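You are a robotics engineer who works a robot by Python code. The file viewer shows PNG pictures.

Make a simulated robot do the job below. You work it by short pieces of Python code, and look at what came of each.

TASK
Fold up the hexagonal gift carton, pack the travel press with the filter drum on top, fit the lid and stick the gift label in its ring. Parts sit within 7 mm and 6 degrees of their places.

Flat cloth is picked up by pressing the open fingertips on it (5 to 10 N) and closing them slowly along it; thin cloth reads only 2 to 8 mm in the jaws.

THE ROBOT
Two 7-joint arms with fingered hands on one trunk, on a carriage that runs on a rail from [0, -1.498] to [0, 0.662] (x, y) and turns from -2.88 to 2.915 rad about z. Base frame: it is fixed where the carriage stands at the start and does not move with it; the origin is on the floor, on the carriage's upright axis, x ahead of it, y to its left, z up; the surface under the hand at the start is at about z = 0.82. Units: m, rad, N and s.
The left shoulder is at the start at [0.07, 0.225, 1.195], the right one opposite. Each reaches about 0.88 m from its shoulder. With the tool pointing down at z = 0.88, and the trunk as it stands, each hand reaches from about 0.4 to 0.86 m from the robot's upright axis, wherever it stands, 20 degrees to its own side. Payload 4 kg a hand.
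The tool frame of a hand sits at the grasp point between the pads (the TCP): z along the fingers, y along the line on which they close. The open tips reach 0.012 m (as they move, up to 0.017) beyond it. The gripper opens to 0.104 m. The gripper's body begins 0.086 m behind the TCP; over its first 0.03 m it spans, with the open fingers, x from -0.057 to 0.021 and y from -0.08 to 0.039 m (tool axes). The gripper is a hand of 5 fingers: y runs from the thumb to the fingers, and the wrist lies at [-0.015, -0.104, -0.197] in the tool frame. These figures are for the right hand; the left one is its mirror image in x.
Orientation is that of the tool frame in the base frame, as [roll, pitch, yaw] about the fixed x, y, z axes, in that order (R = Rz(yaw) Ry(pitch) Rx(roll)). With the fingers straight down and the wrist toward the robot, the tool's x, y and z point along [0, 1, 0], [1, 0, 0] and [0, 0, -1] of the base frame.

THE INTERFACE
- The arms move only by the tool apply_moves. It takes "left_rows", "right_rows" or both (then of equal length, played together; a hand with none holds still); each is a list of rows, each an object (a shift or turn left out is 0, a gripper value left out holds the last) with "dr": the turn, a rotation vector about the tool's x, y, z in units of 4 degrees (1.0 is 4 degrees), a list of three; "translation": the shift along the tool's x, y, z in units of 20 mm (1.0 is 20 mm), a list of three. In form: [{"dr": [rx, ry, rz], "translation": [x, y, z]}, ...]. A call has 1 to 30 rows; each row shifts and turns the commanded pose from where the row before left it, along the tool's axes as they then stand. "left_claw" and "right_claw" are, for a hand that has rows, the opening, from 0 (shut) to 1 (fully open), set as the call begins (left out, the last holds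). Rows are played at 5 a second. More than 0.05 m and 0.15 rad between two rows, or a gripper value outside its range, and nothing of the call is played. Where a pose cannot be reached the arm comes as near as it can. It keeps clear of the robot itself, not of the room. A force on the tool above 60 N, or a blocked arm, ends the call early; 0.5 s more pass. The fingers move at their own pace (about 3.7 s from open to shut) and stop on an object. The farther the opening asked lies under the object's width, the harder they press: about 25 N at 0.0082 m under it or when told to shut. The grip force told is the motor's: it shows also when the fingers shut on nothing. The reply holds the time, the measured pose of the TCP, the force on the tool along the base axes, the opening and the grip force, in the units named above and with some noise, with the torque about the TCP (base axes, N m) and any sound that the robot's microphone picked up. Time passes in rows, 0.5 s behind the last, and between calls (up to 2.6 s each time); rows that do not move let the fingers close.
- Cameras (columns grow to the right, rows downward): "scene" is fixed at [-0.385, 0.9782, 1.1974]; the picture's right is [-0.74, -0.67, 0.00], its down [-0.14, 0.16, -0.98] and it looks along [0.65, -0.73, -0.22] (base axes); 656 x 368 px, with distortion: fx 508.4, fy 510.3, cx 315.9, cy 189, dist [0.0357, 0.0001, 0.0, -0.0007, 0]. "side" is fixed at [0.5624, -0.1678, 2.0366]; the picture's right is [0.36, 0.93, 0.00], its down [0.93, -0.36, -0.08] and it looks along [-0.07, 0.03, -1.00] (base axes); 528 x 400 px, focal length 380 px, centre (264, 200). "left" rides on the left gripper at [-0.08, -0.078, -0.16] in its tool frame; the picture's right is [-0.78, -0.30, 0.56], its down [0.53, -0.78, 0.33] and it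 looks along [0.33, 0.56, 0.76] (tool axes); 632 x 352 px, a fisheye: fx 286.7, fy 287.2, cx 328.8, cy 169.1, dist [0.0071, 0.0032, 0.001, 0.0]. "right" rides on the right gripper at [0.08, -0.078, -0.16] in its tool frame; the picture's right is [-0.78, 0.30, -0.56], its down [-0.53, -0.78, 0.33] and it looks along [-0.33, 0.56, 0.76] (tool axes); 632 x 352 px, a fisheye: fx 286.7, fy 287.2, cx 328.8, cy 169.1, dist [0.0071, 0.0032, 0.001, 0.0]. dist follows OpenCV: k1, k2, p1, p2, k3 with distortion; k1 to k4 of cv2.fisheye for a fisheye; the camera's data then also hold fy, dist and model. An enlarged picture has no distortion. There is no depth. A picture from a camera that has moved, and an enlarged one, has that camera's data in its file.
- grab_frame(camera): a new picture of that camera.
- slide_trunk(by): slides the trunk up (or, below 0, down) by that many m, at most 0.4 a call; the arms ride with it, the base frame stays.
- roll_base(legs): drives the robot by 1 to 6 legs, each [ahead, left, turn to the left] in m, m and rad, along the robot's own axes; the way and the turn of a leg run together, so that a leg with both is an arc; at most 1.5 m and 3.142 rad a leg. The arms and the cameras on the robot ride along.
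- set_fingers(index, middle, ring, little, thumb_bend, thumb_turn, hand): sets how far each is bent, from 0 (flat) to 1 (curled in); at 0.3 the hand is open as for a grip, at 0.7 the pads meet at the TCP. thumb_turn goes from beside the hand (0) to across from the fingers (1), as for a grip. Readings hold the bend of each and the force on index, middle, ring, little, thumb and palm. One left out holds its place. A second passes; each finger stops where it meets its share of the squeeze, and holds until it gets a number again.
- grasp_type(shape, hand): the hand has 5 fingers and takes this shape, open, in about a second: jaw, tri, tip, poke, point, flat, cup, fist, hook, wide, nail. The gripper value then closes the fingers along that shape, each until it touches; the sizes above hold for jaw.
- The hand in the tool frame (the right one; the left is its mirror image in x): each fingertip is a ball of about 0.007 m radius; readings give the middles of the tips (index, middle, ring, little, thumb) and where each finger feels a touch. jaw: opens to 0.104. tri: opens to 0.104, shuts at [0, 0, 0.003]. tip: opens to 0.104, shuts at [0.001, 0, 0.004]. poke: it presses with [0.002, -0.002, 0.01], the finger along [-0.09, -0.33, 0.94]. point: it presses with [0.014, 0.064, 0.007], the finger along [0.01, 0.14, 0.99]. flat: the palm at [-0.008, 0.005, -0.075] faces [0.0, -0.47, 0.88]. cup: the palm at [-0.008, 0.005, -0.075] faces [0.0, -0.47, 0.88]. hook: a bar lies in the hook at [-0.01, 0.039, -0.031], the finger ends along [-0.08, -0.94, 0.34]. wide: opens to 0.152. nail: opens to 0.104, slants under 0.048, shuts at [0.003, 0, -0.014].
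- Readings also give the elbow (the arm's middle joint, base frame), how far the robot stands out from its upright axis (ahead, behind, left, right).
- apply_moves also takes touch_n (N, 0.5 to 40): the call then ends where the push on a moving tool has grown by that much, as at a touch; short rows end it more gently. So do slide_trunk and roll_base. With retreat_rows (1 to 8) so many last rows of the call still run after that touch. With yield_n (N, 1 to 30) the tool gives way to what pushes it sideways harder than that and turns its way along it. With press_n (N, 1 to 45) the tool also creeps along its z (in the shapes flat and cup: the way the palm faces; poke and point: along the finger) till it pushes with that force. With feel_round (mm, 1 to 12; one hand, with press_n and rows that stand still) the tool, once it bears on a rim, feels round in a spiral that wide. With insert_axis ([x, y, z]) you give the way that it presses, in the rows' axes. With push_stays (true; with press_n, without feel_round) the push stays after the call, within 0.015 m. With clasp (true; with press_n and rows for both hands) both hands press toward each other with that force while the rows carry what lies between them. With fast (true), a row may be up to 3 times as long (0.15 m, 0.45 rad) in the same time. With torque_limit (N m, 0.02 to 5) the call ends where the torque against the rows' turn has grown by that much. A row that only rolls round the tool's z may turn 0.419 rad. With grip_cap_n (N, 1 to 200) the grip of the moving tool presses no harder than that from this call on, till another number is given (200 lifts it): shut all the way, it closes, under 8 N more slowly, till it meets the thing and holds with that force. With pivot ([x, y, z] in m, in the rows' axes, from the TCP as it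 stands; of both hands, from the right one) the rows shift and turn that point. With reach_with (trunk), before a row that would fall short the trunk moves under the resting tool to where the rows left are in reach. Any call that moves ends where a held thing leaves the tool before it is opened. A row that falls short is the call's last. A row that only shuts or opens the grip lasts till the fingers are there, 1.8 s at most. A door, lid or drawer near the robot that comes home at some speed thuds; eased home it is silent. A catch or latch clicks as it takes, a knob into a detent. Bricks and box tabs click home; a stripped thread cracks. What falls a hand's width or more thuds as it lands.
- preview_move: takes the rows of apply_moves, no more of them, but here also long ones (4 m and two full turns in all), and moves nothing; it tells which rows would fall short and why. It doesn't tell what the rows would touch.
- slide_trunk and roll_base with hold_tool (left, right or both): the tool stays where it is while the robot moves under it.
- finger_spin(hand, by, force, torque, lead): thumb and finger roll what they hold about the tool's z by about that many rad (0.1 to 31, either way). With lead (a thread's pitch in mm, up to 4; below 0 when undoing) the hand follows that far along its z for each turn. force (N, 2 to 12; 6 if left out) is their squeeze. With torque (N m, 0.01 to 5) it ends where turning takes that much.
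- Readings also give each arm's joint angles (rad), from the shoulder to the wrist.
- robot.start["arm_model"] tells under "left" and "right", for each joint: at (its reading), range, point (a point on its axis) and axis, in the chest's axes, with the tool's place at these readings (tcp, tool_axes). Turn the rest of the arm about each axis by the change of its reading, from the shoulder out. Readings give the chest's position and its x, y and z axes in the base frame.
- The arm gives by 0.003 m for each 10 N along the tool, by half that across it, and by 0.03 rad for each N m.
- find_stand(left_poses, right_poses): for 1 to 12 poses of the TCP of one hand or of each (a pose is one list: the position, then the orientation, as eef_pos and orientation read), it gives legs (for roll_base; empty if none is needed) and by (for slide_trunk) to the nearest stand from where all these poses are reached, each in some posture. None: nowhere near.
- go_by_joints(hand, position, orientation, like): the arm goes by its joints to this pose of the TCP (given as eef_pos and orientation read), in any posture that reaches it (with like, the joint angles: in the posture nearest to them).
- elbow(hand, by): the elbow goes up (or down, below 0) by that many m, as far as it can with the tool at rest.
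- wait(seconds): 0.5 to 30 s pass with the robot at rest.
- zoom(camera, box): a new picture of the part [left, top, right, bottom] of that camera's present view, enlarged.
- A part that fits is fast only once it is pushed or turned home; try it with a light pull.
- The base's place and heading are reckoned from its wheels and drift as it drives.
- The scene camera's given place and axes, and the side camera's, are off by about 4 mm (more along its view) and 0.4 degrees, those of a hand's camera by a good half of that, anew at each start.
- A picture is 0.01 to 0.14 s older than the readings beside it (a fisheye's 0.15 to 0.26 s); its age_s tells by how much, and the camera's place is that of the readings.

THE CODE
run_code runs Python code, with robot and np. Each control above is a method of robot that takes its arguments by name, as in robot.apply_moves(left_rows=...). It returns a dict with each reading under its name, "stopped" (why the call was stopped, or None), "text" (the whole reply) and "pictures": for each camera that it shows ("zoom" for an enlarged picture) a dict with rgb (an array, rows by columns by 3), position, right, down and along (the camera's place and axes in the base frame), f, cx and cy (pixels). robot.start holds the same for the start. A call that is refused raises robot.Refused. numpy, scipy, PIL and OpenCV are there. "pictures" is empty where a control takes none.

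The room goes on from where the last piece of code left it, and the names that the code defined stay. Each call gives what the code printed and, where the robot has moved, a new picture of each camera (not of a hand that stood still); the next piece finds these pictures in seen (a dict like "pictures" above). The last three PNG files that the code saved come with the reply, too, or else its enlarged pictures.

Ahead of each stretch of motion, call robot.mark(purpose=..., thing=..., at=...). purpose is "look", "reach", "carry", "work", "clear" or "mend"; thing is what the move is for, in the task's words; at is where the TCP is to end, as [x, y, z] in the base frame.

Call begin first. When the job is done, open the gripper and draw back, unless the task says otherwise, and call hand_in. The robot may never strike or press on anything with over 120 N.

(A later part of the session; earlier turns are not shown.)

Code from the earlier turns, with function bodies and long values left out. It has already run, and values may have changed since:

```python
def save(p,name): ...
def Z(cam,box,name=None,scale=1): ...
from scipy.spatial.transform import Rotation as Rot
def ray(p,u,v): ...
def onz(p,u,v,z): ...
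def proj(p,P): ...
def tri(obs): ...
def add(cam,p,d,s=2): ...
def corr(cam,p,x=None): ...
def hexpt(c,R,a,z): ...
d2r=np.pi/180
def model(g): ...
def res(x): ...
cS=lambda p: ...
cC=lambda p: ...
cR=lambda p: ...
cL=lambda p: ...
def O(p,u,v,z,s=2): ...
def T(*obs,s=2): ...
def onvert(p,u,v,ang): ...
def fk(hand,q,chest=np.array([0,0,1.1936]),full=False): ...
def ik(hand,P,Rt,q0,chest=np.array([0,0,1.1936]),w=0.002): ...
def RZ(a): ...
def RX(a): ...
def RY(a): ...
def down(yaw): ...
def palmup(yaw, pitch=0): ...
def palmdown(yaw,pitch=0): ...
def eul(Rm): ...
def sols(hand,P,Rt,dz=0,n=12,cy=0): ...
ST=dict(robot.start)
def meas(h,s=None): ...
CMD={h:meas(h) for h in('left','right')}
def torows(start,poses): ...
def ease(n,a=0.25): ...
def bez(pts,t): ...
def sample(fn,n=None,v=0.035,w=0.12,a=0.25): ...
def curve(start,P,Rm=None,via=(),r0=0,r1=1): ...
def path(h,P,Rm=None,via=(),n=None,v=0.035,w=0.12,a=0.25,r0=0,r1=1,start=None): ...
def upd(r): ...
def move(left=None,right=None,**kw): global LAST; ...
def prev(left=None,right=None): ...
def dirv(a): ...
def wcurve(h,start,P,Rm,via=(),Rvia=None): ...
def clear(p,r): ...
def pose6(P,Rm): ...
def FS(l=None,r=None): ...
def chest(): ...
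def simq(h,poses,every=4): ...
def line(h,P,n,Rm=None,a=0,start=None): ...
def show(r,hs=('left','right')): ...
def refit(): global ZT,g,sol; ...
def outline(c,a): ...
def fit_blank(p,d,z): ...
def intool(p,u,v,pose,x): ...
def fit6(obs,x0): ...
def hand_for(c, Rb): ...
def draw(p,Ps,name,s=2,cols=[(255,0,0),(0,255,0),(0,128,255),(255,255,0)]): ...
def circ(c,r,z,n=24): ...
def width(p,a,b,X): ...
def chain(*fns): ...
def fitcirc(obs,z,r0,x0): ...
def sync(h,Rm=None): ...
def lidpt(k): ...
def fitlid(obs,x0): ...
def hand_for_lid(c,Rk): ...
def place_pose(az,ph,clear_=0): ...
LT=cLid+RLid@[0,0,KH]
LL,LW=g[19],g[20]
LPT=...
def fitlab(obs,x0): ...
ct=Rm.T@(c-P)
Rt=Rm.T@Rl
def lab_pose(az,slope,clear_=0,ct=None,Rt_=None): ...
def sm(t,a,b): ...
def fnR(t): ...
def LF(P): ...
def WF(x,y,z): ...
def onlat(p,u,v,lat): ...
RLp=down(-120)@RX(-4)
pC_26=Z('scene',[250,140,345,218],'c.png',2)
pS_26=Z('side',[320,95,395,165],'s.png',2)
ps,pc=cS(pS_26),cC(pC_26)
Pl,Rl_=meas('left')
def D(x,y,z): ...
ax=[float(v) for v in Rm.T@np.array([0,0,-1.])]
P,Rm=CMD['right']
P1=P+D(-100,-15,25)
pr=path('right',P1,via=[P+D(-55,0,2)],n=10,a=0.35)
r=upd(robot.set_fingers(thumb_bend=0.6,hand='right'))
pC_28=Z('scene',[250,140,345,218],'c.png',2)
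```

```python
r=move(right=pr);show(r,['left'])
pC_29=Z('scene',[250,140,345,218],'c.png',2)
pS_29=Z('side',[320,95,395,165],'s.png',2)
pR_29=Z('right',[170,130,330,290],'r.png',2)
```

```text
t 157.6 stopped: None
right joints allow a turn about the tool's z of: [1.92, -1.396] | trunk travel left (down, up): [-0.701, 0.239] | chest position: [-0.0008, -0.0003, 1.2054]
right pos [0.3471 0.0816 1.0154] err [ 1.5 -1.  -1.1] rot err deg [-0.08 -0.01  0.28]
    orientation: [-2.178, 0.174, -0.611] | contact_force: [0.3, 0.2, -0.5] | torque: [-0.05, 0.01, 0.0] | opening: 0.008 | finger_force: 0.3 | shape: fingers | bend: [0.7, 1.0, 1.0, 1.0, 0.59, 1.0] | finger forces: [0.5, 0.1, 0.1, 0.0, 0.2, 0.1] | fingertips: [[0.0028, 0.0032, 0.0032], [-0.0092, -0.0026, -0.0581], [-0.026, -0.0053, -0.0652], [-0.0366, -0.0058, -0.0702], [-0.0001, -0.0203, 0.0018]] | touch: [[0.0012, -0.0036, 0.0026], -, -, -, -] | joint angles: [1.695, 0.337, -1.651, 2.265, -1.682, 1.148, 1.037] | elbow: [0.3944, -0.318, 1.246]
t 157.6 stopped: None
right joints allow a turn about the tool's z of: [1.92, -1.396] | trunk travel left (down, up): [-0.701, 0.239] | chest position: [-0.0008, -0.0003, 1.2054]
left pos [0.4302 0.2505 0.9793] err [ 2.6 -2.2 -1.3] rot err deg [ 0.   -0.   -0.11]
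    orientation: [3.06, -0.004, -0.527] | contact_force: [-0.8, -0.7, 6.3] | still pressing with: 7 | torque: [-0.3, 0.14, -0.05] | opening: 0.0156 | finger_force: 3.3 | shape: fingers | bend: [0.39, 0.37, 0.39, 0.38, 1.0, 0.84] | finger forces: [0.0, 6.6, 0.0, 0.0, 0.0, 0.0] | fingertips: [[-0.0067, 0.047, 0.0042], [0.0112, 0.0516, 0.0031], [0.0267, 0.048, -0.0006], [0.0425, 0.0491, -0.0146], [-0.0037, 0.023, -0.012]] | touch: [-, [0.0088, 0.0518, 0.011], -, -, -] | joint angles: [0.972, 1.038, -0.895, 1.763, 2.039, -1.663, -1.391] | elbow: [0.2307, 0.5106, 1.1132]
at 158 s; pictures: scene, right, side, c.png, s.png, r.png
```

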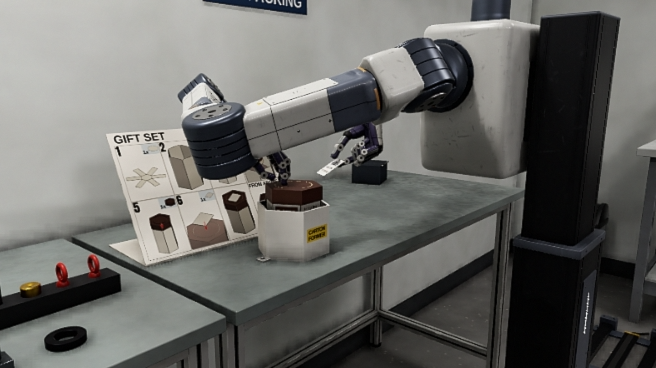

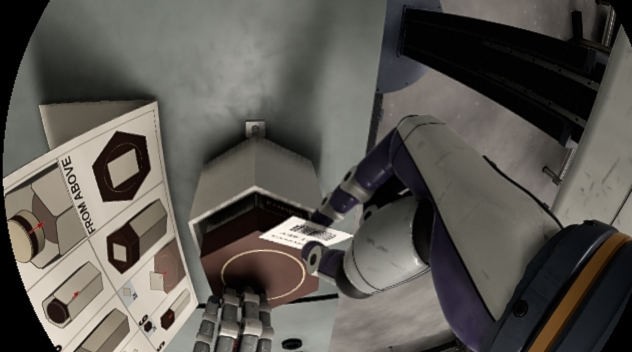

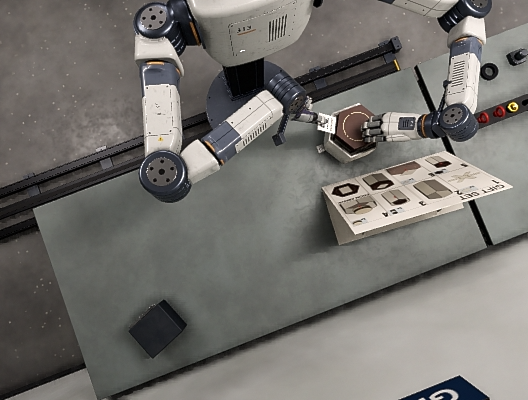

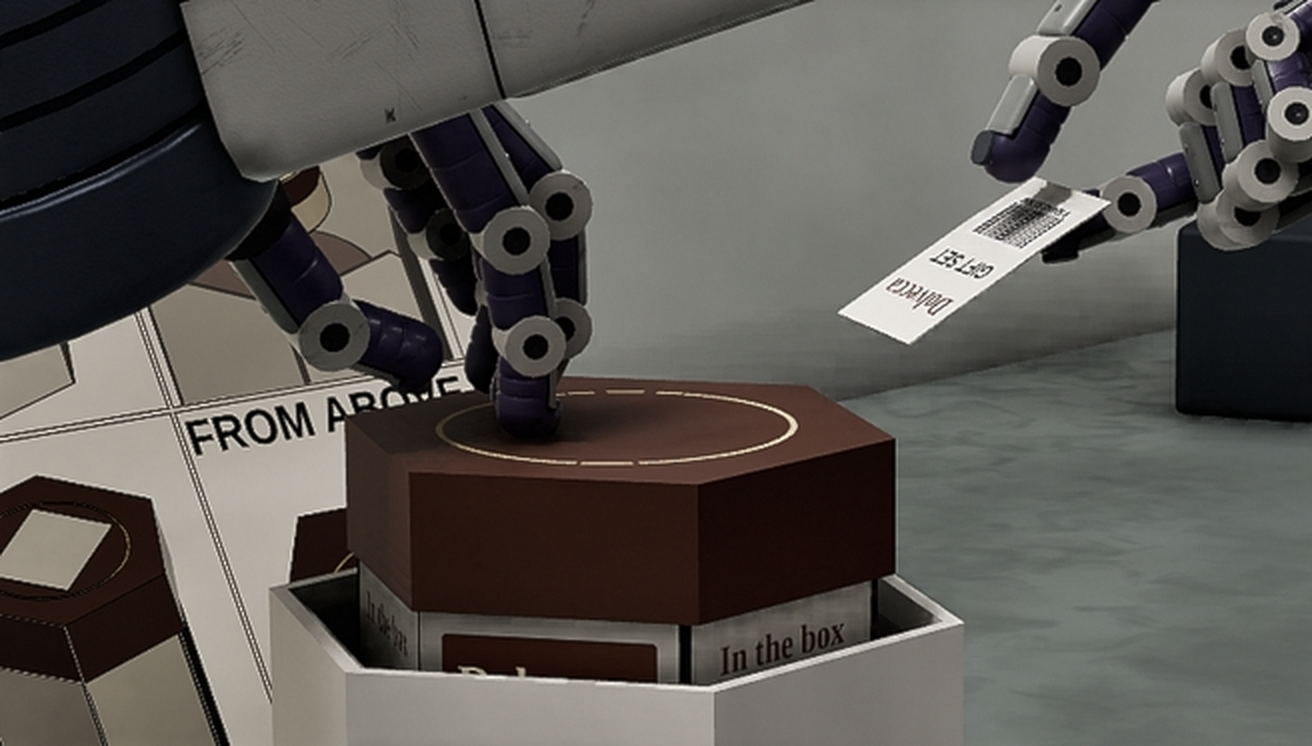

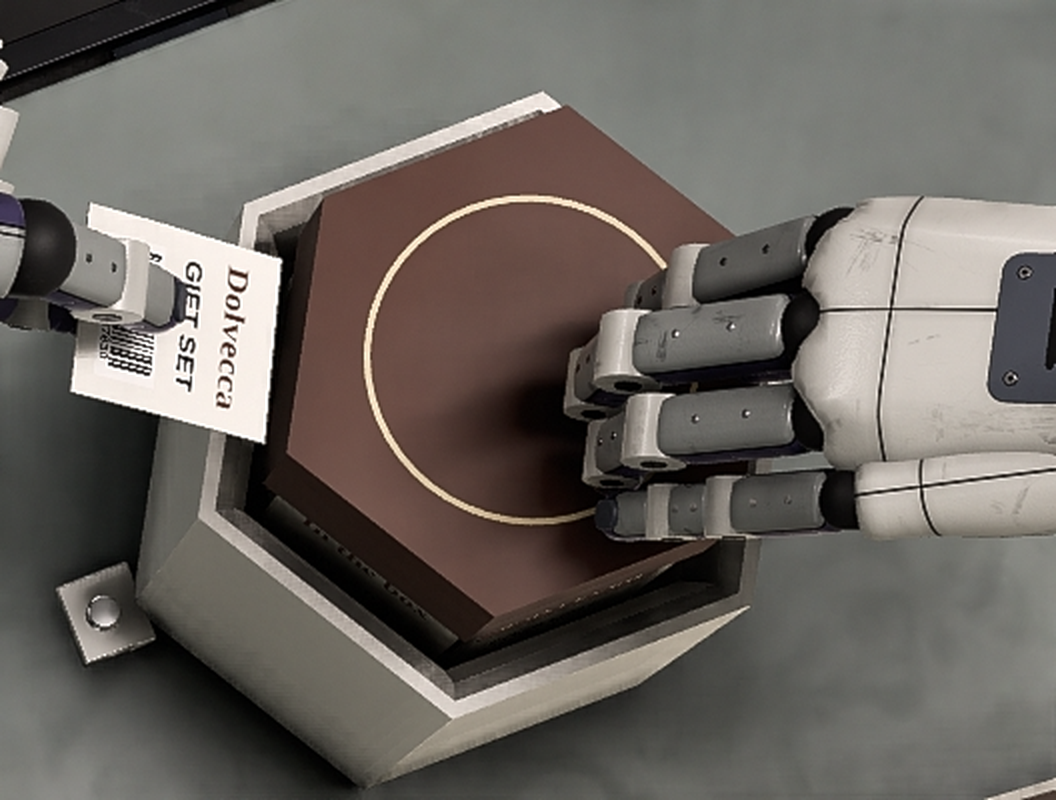

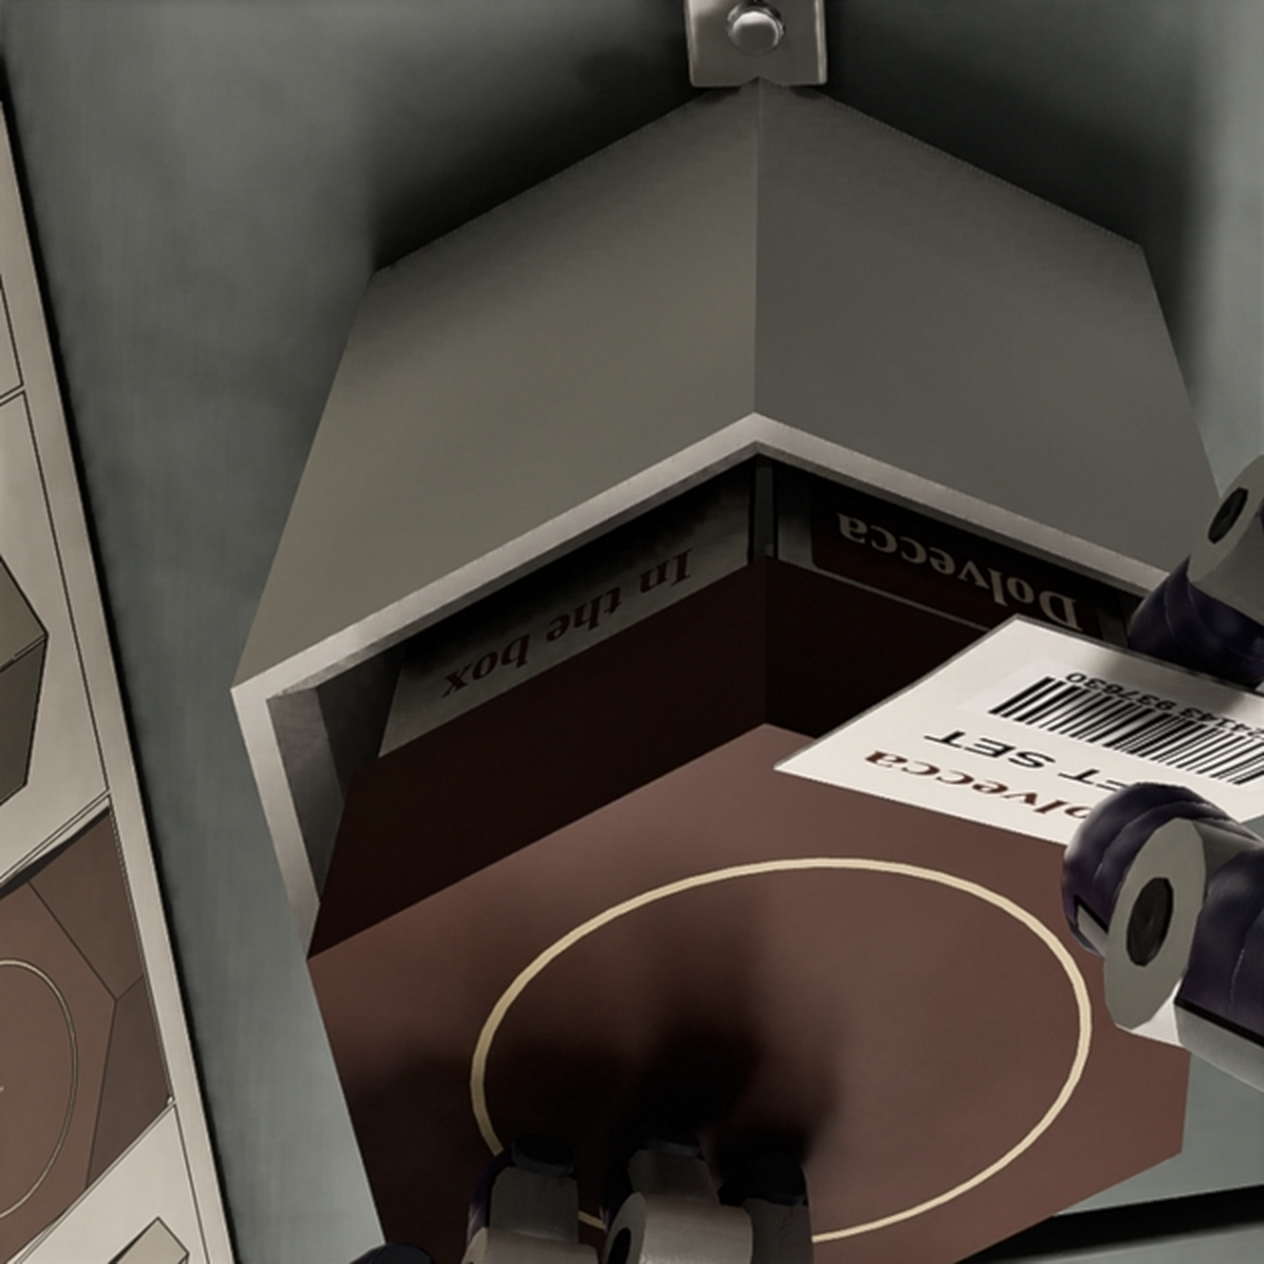

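```python
oS=(cS(pS_29),{'L1':(90,203),'L2':(70,391),'L3':(264,443),'L4':(282,260)})
oC=(cC(pC_29),{'L4':(909,345),'L3':(838,314),'L1':(1109,203),'L2':(1036,178)})
P,Rm=meas('right')
c,Rl,e=fitlab([oC,oS],np.r_[P+Rm@ct,Rot.from_matrix(Rm@Rt).as_rotvec()]);print(c,Rot.from_matrix(Rl).as_euler('xyz',degrees=True),e,Rm.T@(c-P),(Rm.T@Rl).round(3))
print('index ball in label frame',Rl.T@(P+Rm@np.array(ST['right_fingertips'][0])-c))
ps,pc=oS[0],oC[0]
for k,a,b in [('150',(568,104),(699,485)),('210',(324,197),(895,439)),('270',(287,452),(808,386))]:
    t=T((ps,*a),(pc,*b));print(k,LF(t[0]),LF(LT+0.057/np.cos(30*d2r)*dirv(int(k))),np.round(t[1],4))
pc=cC(pC_28)
for nm,u,v,lat in [('L4',513,453,23),('h2',598,447,23),('L1',729,331,23),('L2',673,299,-23)]: print(nm,onlat(pc,u,v,lat))
a=Z('scene',[315,148,360,178],'c.png',2)
a=Z('right',[280,185,360,265],'r.png',2)
p=robot.grab_frame(camera='left')['pictures']['left']
a=Z('left',[200,30,400,180],'l.png',2)
print(LAST['text'])
```

```text
[0.3595 0.1023 1.0051] [ 1.053  30.324  63.3597] 0.635504980119328 [ 0.0001 -0.0051  0.0257] [[-0.036 -0.978 -0.204]
 [-0.061  0.206 -0.977]
 [ 0.997 -0.023 -0.067]]
index ball in label frame [-0.023  -0.0004 -0.0072]
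150 [-1.6 67.1  0.1] [-0.  65.8  0. ] [0. 0.]
210 [-58.8  33.7   0. ] [-57.   32.9   0. ] [0.0002 0.0002]
270 [-58.7 -32.3   0.1] [-57.  -32.9   0. ] [0.0001 0.0001]
L4 [29.3 23.   0.5]
h2 [ 9.3 23.   0.6]
L1 [-22.1  23.   25.6]
L2 [-22.1 -23.   25.2]
time_s: 157.6
left_eef_pos: [0.4302, 0.2505, 0.9793]
left_orientation: [3.06, -0.004, -0.527]
left_contact_force: [-0.8, -0.7, 6.3]
left_still pressing with: 7
left_torque: [-0.3, 0.14, -0.05]
left_opening: 0.0156
left_finger_force: 3.3
left_shape: fingers
left_bend: [0.39, 0.37, 0.39, 0.38, 1.0, 0.84]
left_finger forces: [0.0, 6.6, 0.0, 0.0, 0.0, 0.0]
left_fingertips: [[-0.0067, 0.047, 0.0042], [0.0112, 0.0516, 0.0031], [0.0267, 0.048, -0.0006], [0.0425, 0.0491, -0.0146], [-0.0037, 0.023, -0.012]]
left_touch: [-, [0.0088, 0.0518, 0.011], -, -, -]
left_joint angles: [0.972, 1.038, -0.895, 1.763, 2.039, -1.663, -1.391]
left_elbow: [0.2307, 0.5106, 1.1132]
right_eef_pos: [0.3471, 0.0816, 1.0154]
right_orientation: [-2.178, 0.174, -0.611]
right_contact_force: [0.3, 0.2, -0.5]
right_torque: [-0.05, 0.01, 0.0]
right_opening: 0.008
right_finger_force: 0.3
right_shape: fingers
right_bend: [0.7, 1.0, 1.0, 1.0, 0.59, 1.0]
right_finger forces: [0.5, 0.1, 0.1, 0.0, 0.2, 0.1]
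right_fingertips: [[0.0028, 0.0032, 0.0032], [-0.0092, -0.0026, -0.0581], [-0.026, -0.0053, -0.0652], [-0.0366, -0.0058, -0.0702], [-0.0001, -0.0203, 0.0018]]
right_touch: [[0.0012, -0.0036, 0.0026], -, -, -, -]
right_joint angles: [1.695, 0.337, -1.651, 2.265, -1.682, 1.148, 1.037]
right_elbow: [0.3944, -0.318, 1.246]
right joints allow a turn about the tool's z of: [1.92, -1.396]
trunk travel left (down, up): [-0.701, 0.239]
robot x, y, heading: [-0.002, -0.0006, -0.001]
stands out: [0.562, 0.228, 0.882, 1.718]
chest position: [-0.0008, -0.0003, 1.2054]
chest axes: [[1.0, 0.0, 0.0007], [0.0, 1.0, 0.0004], [-0.0007, -0.0004, 1.0]]
at 158 s; pictures: c.png, r.png, l.png
```

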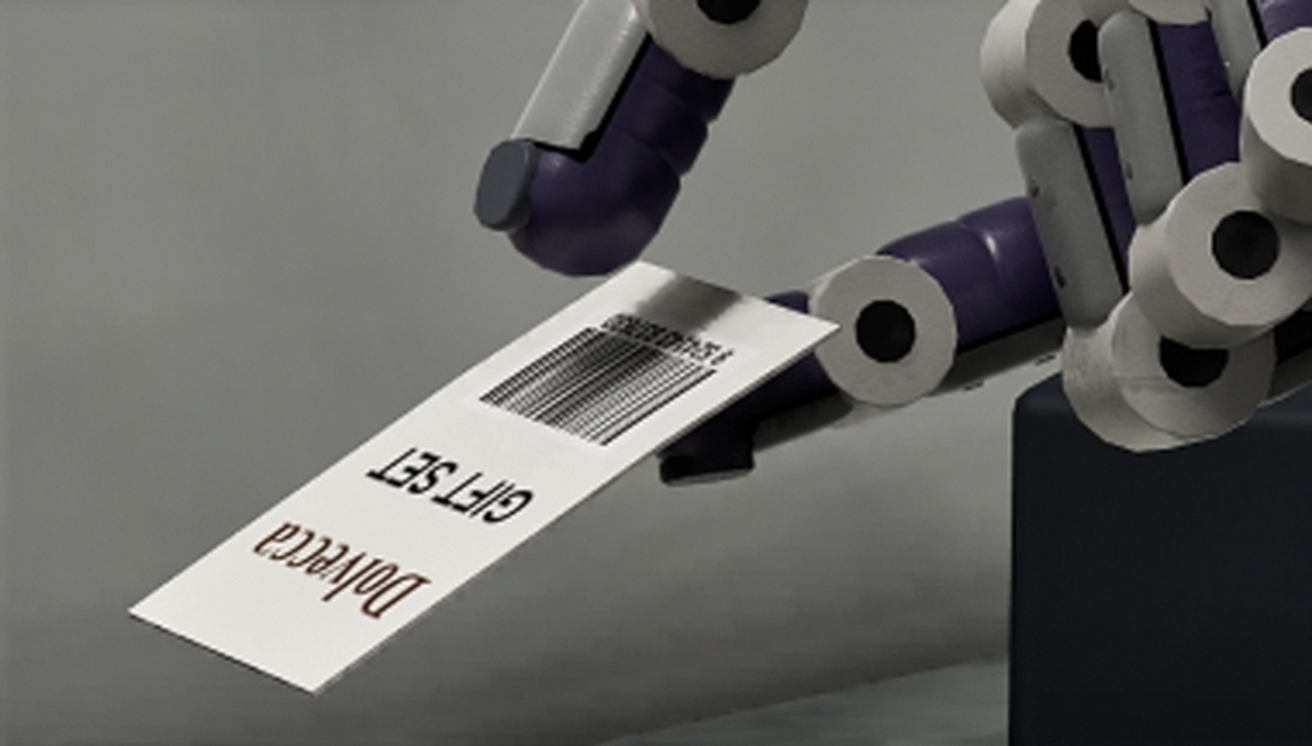

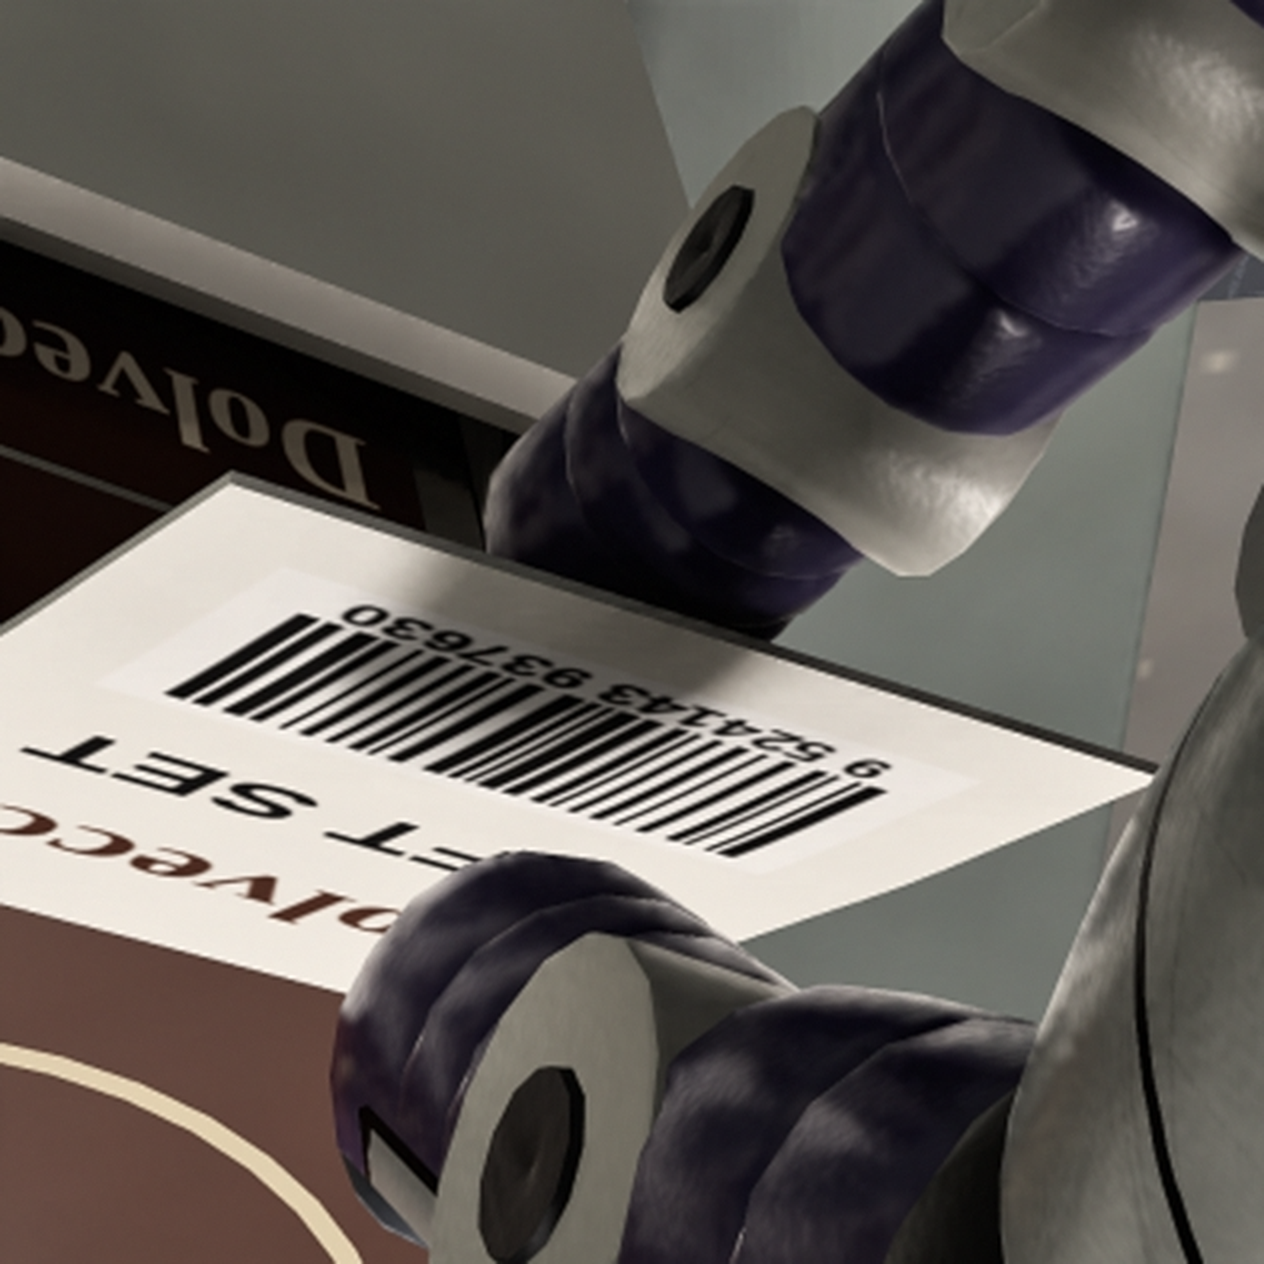

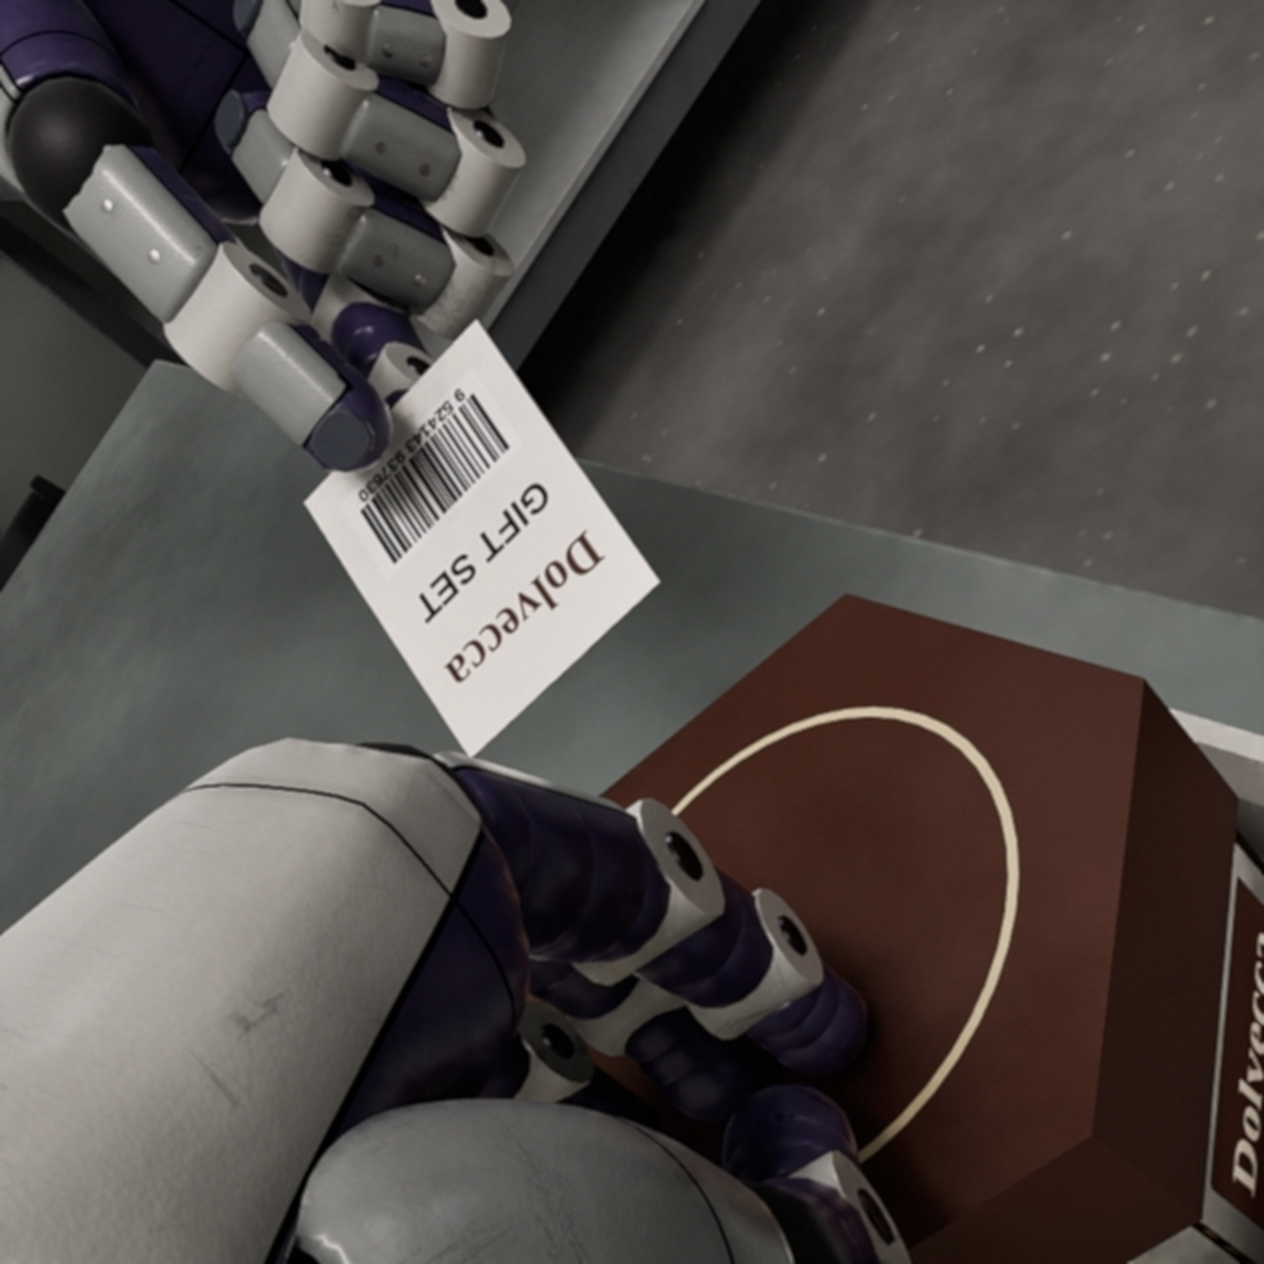

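```python
P,Rm=meas('right');CMD['right']=(P,Rm)
far=c+Rl[:,0]*LL/2
dR=RZ(60)@RY(30.3)@Rl.T
P1=WF(29.5,0.5,12)+dR@(P-far)
n=10
pr=path('right',P1,dR@Rm,via=[P+D(60,10,4)],n=n,a=0.35)
Pl,Rl_=meas('left');Pl=np.array([0.4275,0.2522,0.9798]);CMD['left']=(Pl-[0,0,0.002],RLp)
PT=np.array([-0.014,0.064,0.007])
Pl1=WF(36,0,22)-RLp@PT
print(LF(Pl),LF(Pl1))
pl=path('left',Pl1,via=[Pl+D(0,0,20)],n=6,a=0.3);pl=pl+[pl[-1]]*(n-6)
robot.mark(purpose='mend',thing='gift label',at=[float(v) for v in P1])
r=move(left=pl,right=pr)
r=upd(robot.grasp_type(shape='point',hand='left'));show(r,['left'])
pC_30=Z('scene',[250,140,345,218],'c.png',2)
pS_30=Z('side',[320,95,395,165],'s.png',2)
pR_30=Z('right',[240,130,400,290],'r.png',2)
```

```text
[69.3  1.9  7. ] [100.3 -14.   24.5]
t 160.4 stopped: None
left joints allow a turn about the tool's z of: [1.745, -4.014] | right joints allow a turn about the tool's z of: [3.142, -1.396] | trunk travel left (down, up): [-0.701, 0.239] | chest position: [-0.0002, -0.0008, 1.2063]
left pos [0.4576 0.2704 0.9967] err [ 0.8 -0.7 -0.7] rot err deg [ 0.02  0.12 -0.08]
    orientation: [3.071, 0.002, -0.525] | contact_force: [-0.9, -0.2, 0.2] | torque: [0.02, -0.04, 0.03] | opening: 0.0156 | finger_force: 0.1 | shape: fingers | bend: [0.39, 0.39, 0.39, 0.38, 1.0, 0.84] | finger forces: [0.0, 0.0, 0.1, 0.0, 0.1, 0.0] | fingertips: [[-0.0067, 0.047, 0.0042], [0.0108, 0.0475, 0.004], [0.0267, 0.048, -0.0006], [0.0425, 0.0491, -0.0146], [-0.0037, 0.023, -0.012]] | joint angles: [1.04, 0.99, -0.887, 1.628, 2.028, -1.758, -1.426] | elbow: [0.2468, 0.5003, 1.115]
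right pos [0.3826 0.1748 1.0121] err [0.4 0.3 1.8] rot err deg [0.26 0.21 0.21]
    orientation: [-2.174, 0.164, -0.656] | contact_force: [1.0, -0.3, -0.4] | torque: [-0.02, -0.03, 0.01] | opening: 0.008 | finger_force: 0.5 | shape: fingers | bend: [0.7, 1.0, 1.0, 1.0, 0.59, 1.0] | finger forces: [0.4, 0.0, 0.0, 0.0, 0.1, 0.1] | fingertips: [[0.0028, 0.0032, 0.0032], [-0.0092, -0.0026, -0.0581], [-0.026, -0.0053, -0.0652], [-0.0366, -0.0058, -0.0702], [-0.0001, -0.0203, 0.0018]] | touch: [[0.0005, -0.0038, 0.0029], -, -, -, -] | joint angles: [1.672, 0.066, -1.642, 1.946, -1.688, 1.162, 1.033] | elbow: [0.4049, -0.23, 1.2391]
t 162.0 stopped: None
trunk travel left (down, up): [-0.701, 0.239] | chest position: [-0.0002, -0.0008, 1.2063]
left pos [0.4577 0.2704 0.9967] err [ 0.9 -0.7 -0.7] rot err deg [-0.04  0.02 -0.08]
    orientation: [3.071, 0.0, -0.525] | contact_force: [-0.3, 0.5, 0.1] | torque: [0.01, 0.03, 0.0] | opening: 0.0 | finger_force: 0.1 | shape: point | bend: [0.27, 0.98, 0.96, 0.95, 0.97, 0.59] | finger forces: [0.0, 0.0, 0.0, 0.0, 0.0, 0.0] | fingertips: [[-0.0137, 0.065, -0.0012], [0.01, -0.0086, -0.0551], [0.0253, -0.0108, -0.057], [0.0374, -0.0108, -0.0616], [-0.0178, 0.0315, -0.0251]] | joint angles: [1.04, 0.99, -0.887, 1.628, 2.028, -1.758, -1.426] | elbow: [0.2468, 0.5003, 1.115]
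at 162 s; pictures: scene, right, left, side, c.png, s.png, r.png
```

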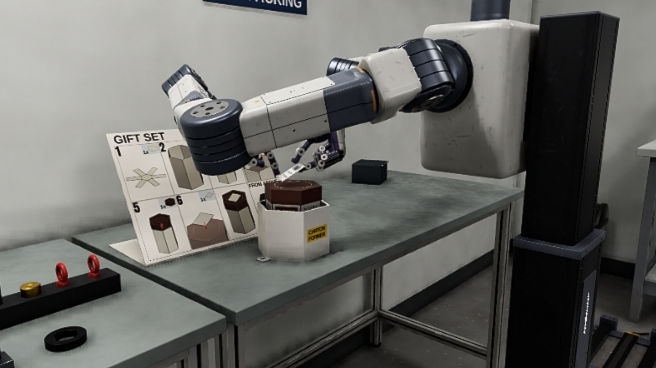

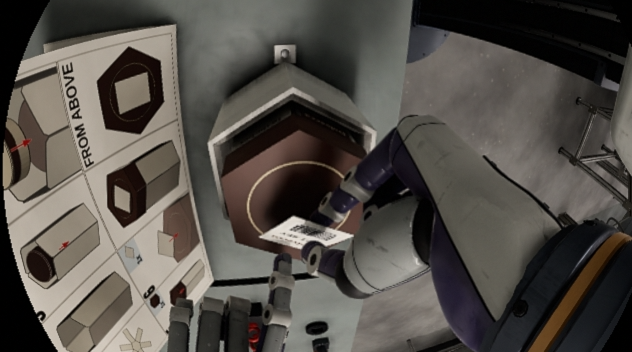

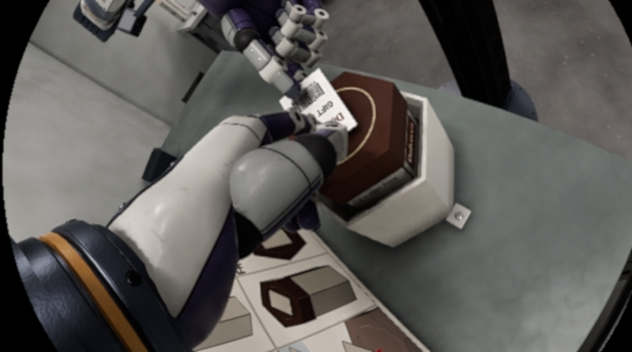

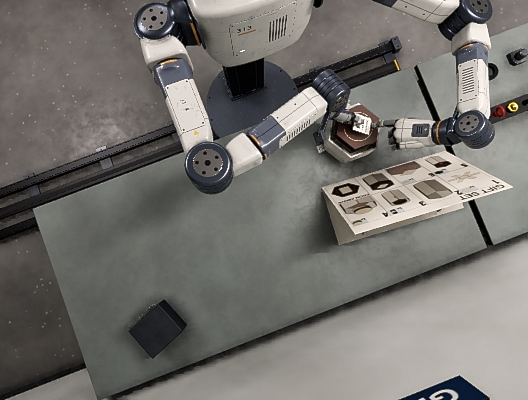

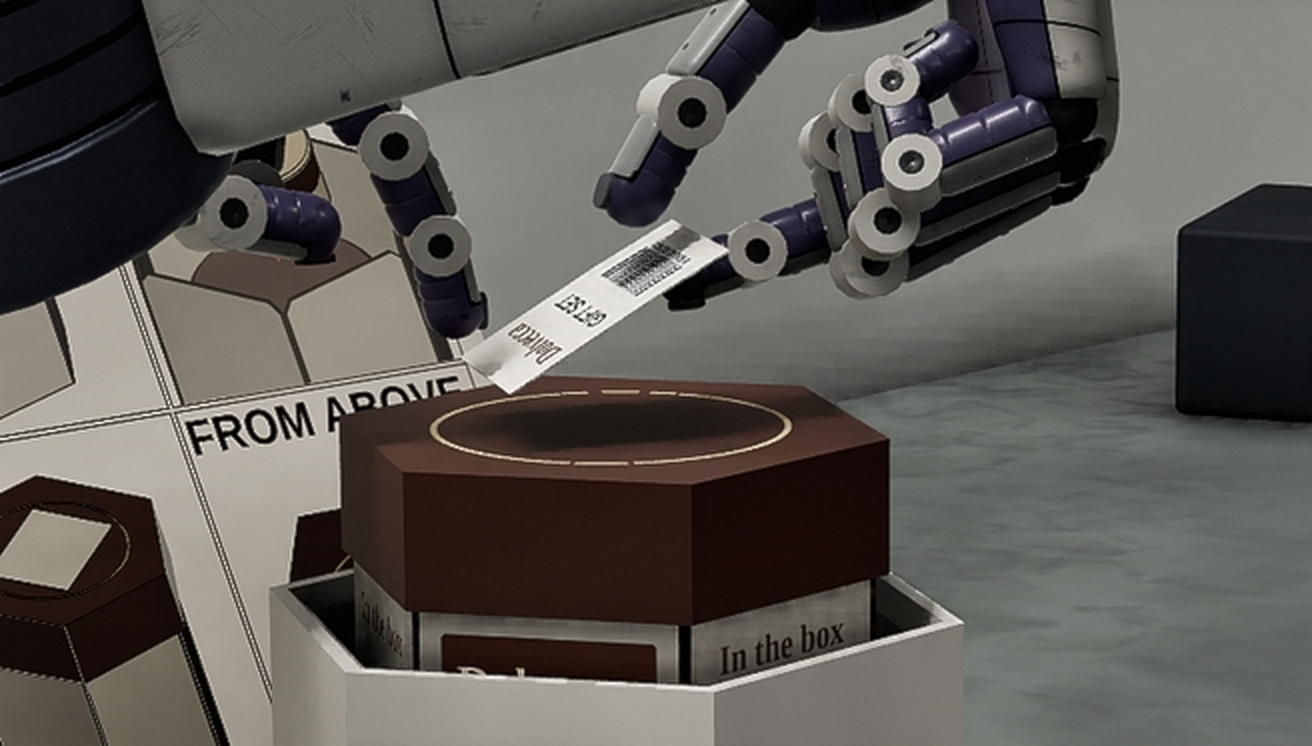

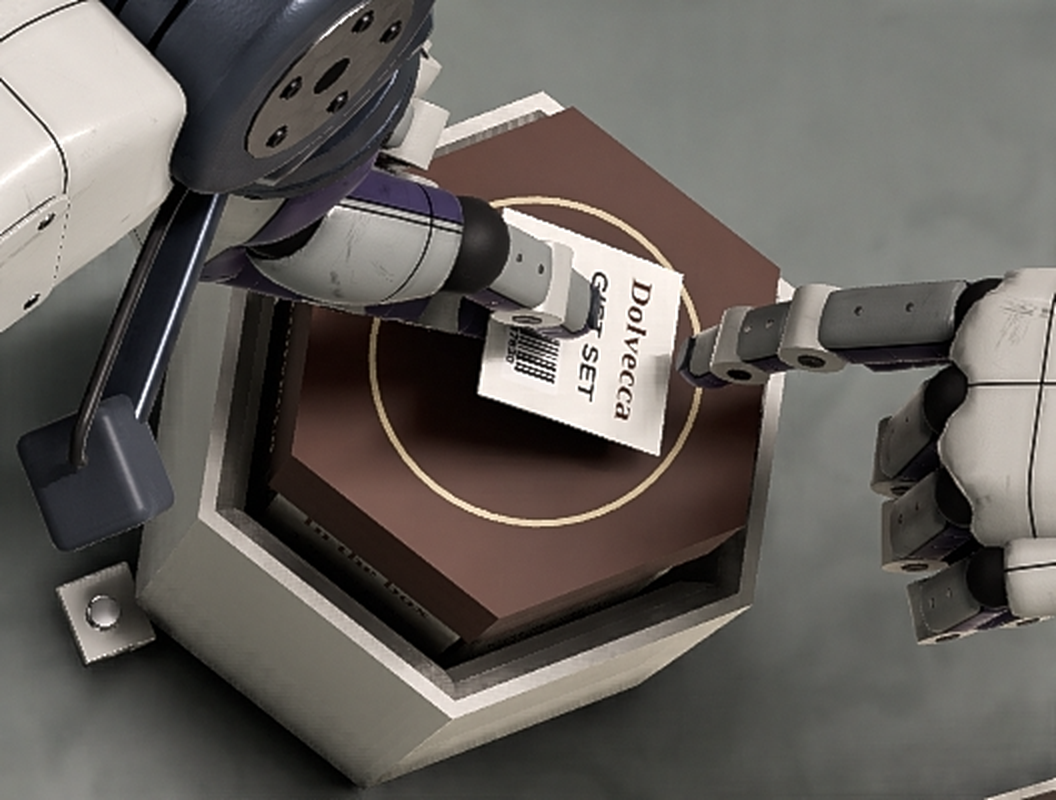

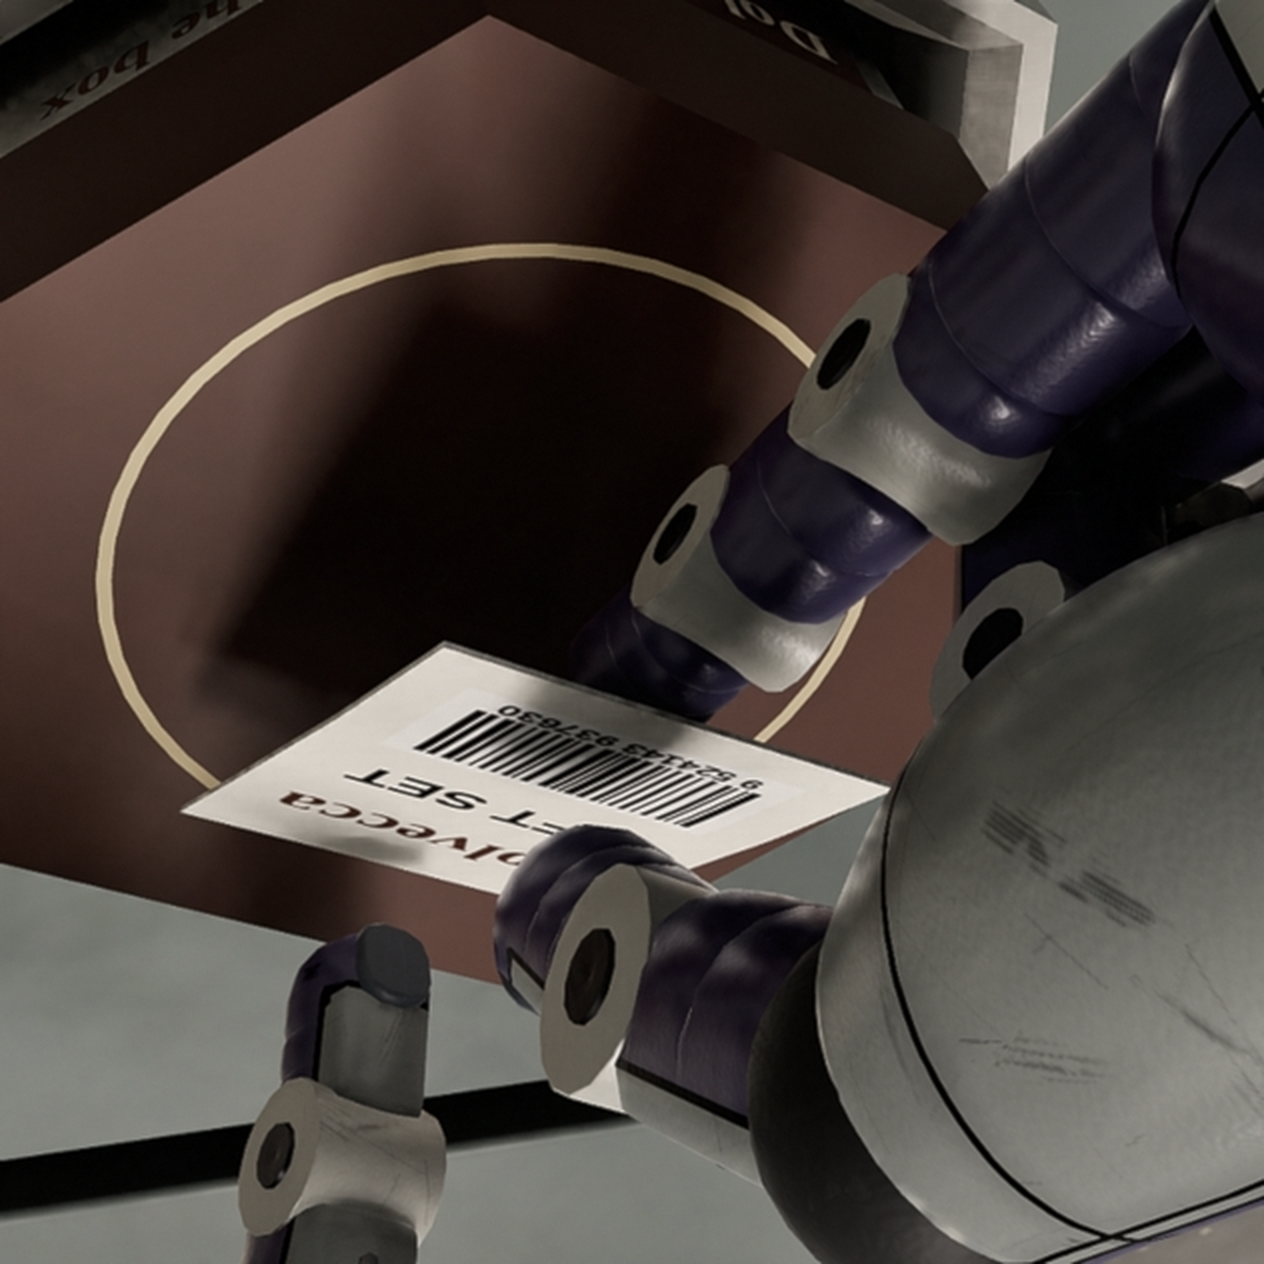

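```python
oS=(cS(pS_30),{'L1':(504,208),'L2':(476,393),'L3':(659,456),'L4':(685,275)})
oC=(cC(pC_30),{'L4':(509,394),'L3':(463,356),'L1':(727,251),'L2':(673,220)})
P,Rm=meas('right')
c,Rl,e=fitlab([oC,oS],np.r_[P+Rm@ct,Rot.from_matrix(Rm@Rt).as_rotvec()]);eu=Rot.from_matrix(Rl).as_euler('xyz',degrees=True);print(c,eu,e,Rm.T@(c-P))
for k in LPT: print(k,LF(c+Rl@LPT[k]))
ps,pc=oS[0],oC[0]
for k,a,b in [('150',(573,107),(692,485)),('330',(498,619),(541,376)),('90',(780,268),(405,473))]:
    t=T((ps,*a),(pc,*b));print(k,LF(t[0]),LF(LT+0.057/np.cos(30*d2r)*dirv(int(k))),np.round(t[1],4))
ball=c+Rl@np.array([-0.023,-0.0004,-0.0072]);print('ball',LF(ball),LF(P+Rm@np.array(ST['right_fingertips'][0])))
print('idx bottom',onlat(pc,687,310,-2),'L tip bottom',onlat(pc,455,338,0),'L tip centre',LF(T((pc,454,308),(ps,705,362))[0]))
Pl,Rl_=meas('left');print(LF(Pl+Rl_@PT))
```

```text
[0.3962 0.1946 1.0021] [ 0.2184 29.6849 60.0301] 0.6839776884572935 [ 0.0003 -0.0054  0.0255]
L1 [-22.4  23.2  44.3]
L2 [-22.4 -22.9  44.2]
L3 [ 30.  -22.8  14.3]
L4 [30.1 23.2 14.4]
150 [-0.2 66.5  0.1] [-0.  65.8  0. ] [0. 0.]
330 [ -0.6 -65.9  -0. ] [ -0.  -65.8   0. ] [0. 0.]
90 [56.9 33.8 -0. ] [57.  32.9  0. ] [0.0001 0.0001]
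ball [-19.7  -0.2  34.4] [-19.7  -0.1  34.4]
idx bottom [-19.4  -2.   26.3] L tip bottom [36.7  0.  23.4] L tip centre [35.2 -2.5 29.7]
[35.9 -1.1 21.4]
at 162 s; pictures: none, as the robot has not moved
```

```python
P,Rm=CMD['right'];P1=P+D(-1.7,0.3,-20.3)
Pl,_=CMD['left'];Pl1=Pl+D(-14.5,1.5,-18.5)
n=9
pr=path('right',P1,n=6,a=0.3);pr=pr+[pr[-1]]*(n-6)
pl=[CMD['left']]*2+path('left',Pl1,via=[Pl+D(-14.5,1.5,-1),Pl+D(-14.5,1.5,-7)],n=n-2,a=0.3)
robot.mark(purpose='mend',thing='gift label',at=[float(v) for v in P1])
r=move(left=pl,right=pr)
pC_31=Z('scene',[250,140,345,218],'c0.png',2)
ax=[float(v) for v in RLp.T@np.array([0,0,-1.])]
robot.mark(purpose='work',thing='gift label',at=[float(v) for v in Pl1+D(0,0,-4)])
r=move(left=[CMD['left']]*8,press_n=14,insert_axis=ax,push_stays=True);show(r,['right'])
pC_32=Z('scene',[250,140,345,218],'c.png',2)
pS_32=Z('side',[320,95,395,165],'s.png',2)
```

```text
t 164.2 stopped: None
left joints allow a turn about the tool's z of: [1.92, -3.84] | right joints allow a turn about the tool's z of: [3.142, -1.222] | trunk travel left (down, up): [-0.701, 0.239] | chest position: [-0.0002, -0.0009, 1.2063]
left pos [0.4487 0.2605 0.9776] err [ 0.5  1.2 -1.3] rot err deg [ 0.02  0.12 -0.08]
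    orientation: [3.071, 0.002, -0.525] | contact_force: [0.2, 0.0, 0.5] | torque: [-0.02, 0.03, 0.03] | opening: 0.0 | finger_force: 0.1 | shape: point | bend: [0.29, 1.0, 1.0, 1.0, 0.99, 0.87] | finger forces: [0.1, 0.0, 0.1, 0.0, 0.0, 0.0] | fingertips: [[-0.0137, 0.0628, -0.0005], [0.0102, -0.0061, -0.0571], [0.0248, -0.0104, -0.0623], [0.0372, -0.0104, -0.0669], [-0.0182, 0.031, -0.0269]] | joint angles: [0.993, 0.997, -0.892, 1.676, 2.009, -1.709, -1.421] | elbow: [0.2441, 0.5029, 1.1076]
right pos [0.3812 0.1732 0.9915] err [0.1 0.  1.5] rot err deg [0.26 0.21 0.21]
    orientation: [-2.174, 0.164, -0.656] | contact_force: [0.2, 0.1, 0.2] | torque: [0.04, -0.01, 0.01] | opening: 0.008 | finger_force: 0.0 | shape: fingers | bend: [0.7, 1.0, 1.0, 1.0, 0.59, 1.0] | finger forces: [0.4, 0.0, 0.0, 0.1, 0.0, 0.1] | fingertips: [[0.0028, 0.0032, 0.0032], [-0.0092, -0.0026, -0.0581], [-0.026, -0.0053, -0.0652], [-0.0366, -0.0058, -0.0702], [-0.0001, -0.0203, 0.0018]] | touch: [[0.0013, -0.0046, 0.0033], -, -, -, -] | joint angles: [1.639, 0.066, -1.679, 1.953, -1.738, 1.14, 1.047] | elbow: [0.4085, -0.2269, 1.2274]
t 166.3 stopped: None
left joints allow a turn about the tool's z of: [1.92, -3.84] | trunk travel left (down, up): [-0.701, 0.239] | chest position: [-0.0019, 0.0002, 1.2062]
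left pos [0.449  0.2592 0.97  ] err [0. 0. 0.] rot err deg [0. 0. 0.]
    orientation: [3.04, 0.002, -0.526] | contact_force: [1.5, 1.1, 14.6] | mean force: [1.53, 1.93, 10.3] | still pressing with: 14 | torque: [-0.72, 0.65, 0.01] | opening: 0.0 | finger_force: 0.1 | shape: point | bend: [0.27, 1.0, 1.0, 1.0, 0.99, 0.87] | finger forces: [13.9, 0.0, 0.0, 0.0, 0.0, 0.0] | fingertips: [[-0.014, 0.0658, -0.0014], [0.0102, -0.0061, -0.0571], [0.0248, -0.0104, -0.0623], [0.0372, -0.0104, -0.0669], [-0.0182, 0.031, -0.0269]] | touch: [[-0.016, 0.067, 0.0039], -, -, -, -] | joint angles: [0.972, 0.99, -0.89, 1.651, 2.021, -1.703, -1.447] | elbow: [0.2421, 0.4983, 1.1027]
t 166.3 stopped: None
left joints allow a turn about the tool's z of: [1.92, -3.84] | trunk travel left (down, up): [-0.701, 0.239] | chest position: [-0.0019, 0.0002, 1.2062]
right pos [0.3805 0.1738 0.9919] err [-0.6  0.6  1.9] rot err deg [0.22 0.17 0.16]
    orientation: [-2.174, 0.163, -0.657] | contact_force: [0.4, 0.6, -0.2] | mean force: [0.61, 0.43, -0.39] | torque: [0.01, 0.03, 0.01] | opening: 0.008 | finger_force: 0.4 | shape: fingers | bend: [0.7, 1.0, 1.0, 1.0, 0.59, 1.0] | finger forces: [0.3, 0.1, 0.0, 0.0, 0.1, 0.0] | fingertips: [[0.0028, 0.0032, 0.0032], [-0.0092, -0.0026, -0.0581], [-0.026, -0.0053, -0.0652], [-0.0366, -0.0058, -0.0702], [-0.0001, -0.0203, 0.0018]] | touch: [[0.0008, -0.0035, 0.0039], -, -, -, -] | joint angles: [1.639, 0.065, -1.679, 1.951, -1.738, 1.14, 1.047] | elbow: [0.4085, -0.2269, 1.2274]
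at 166 s; pictures: scene, right, left, side, c0.png, c.png, s.png
```

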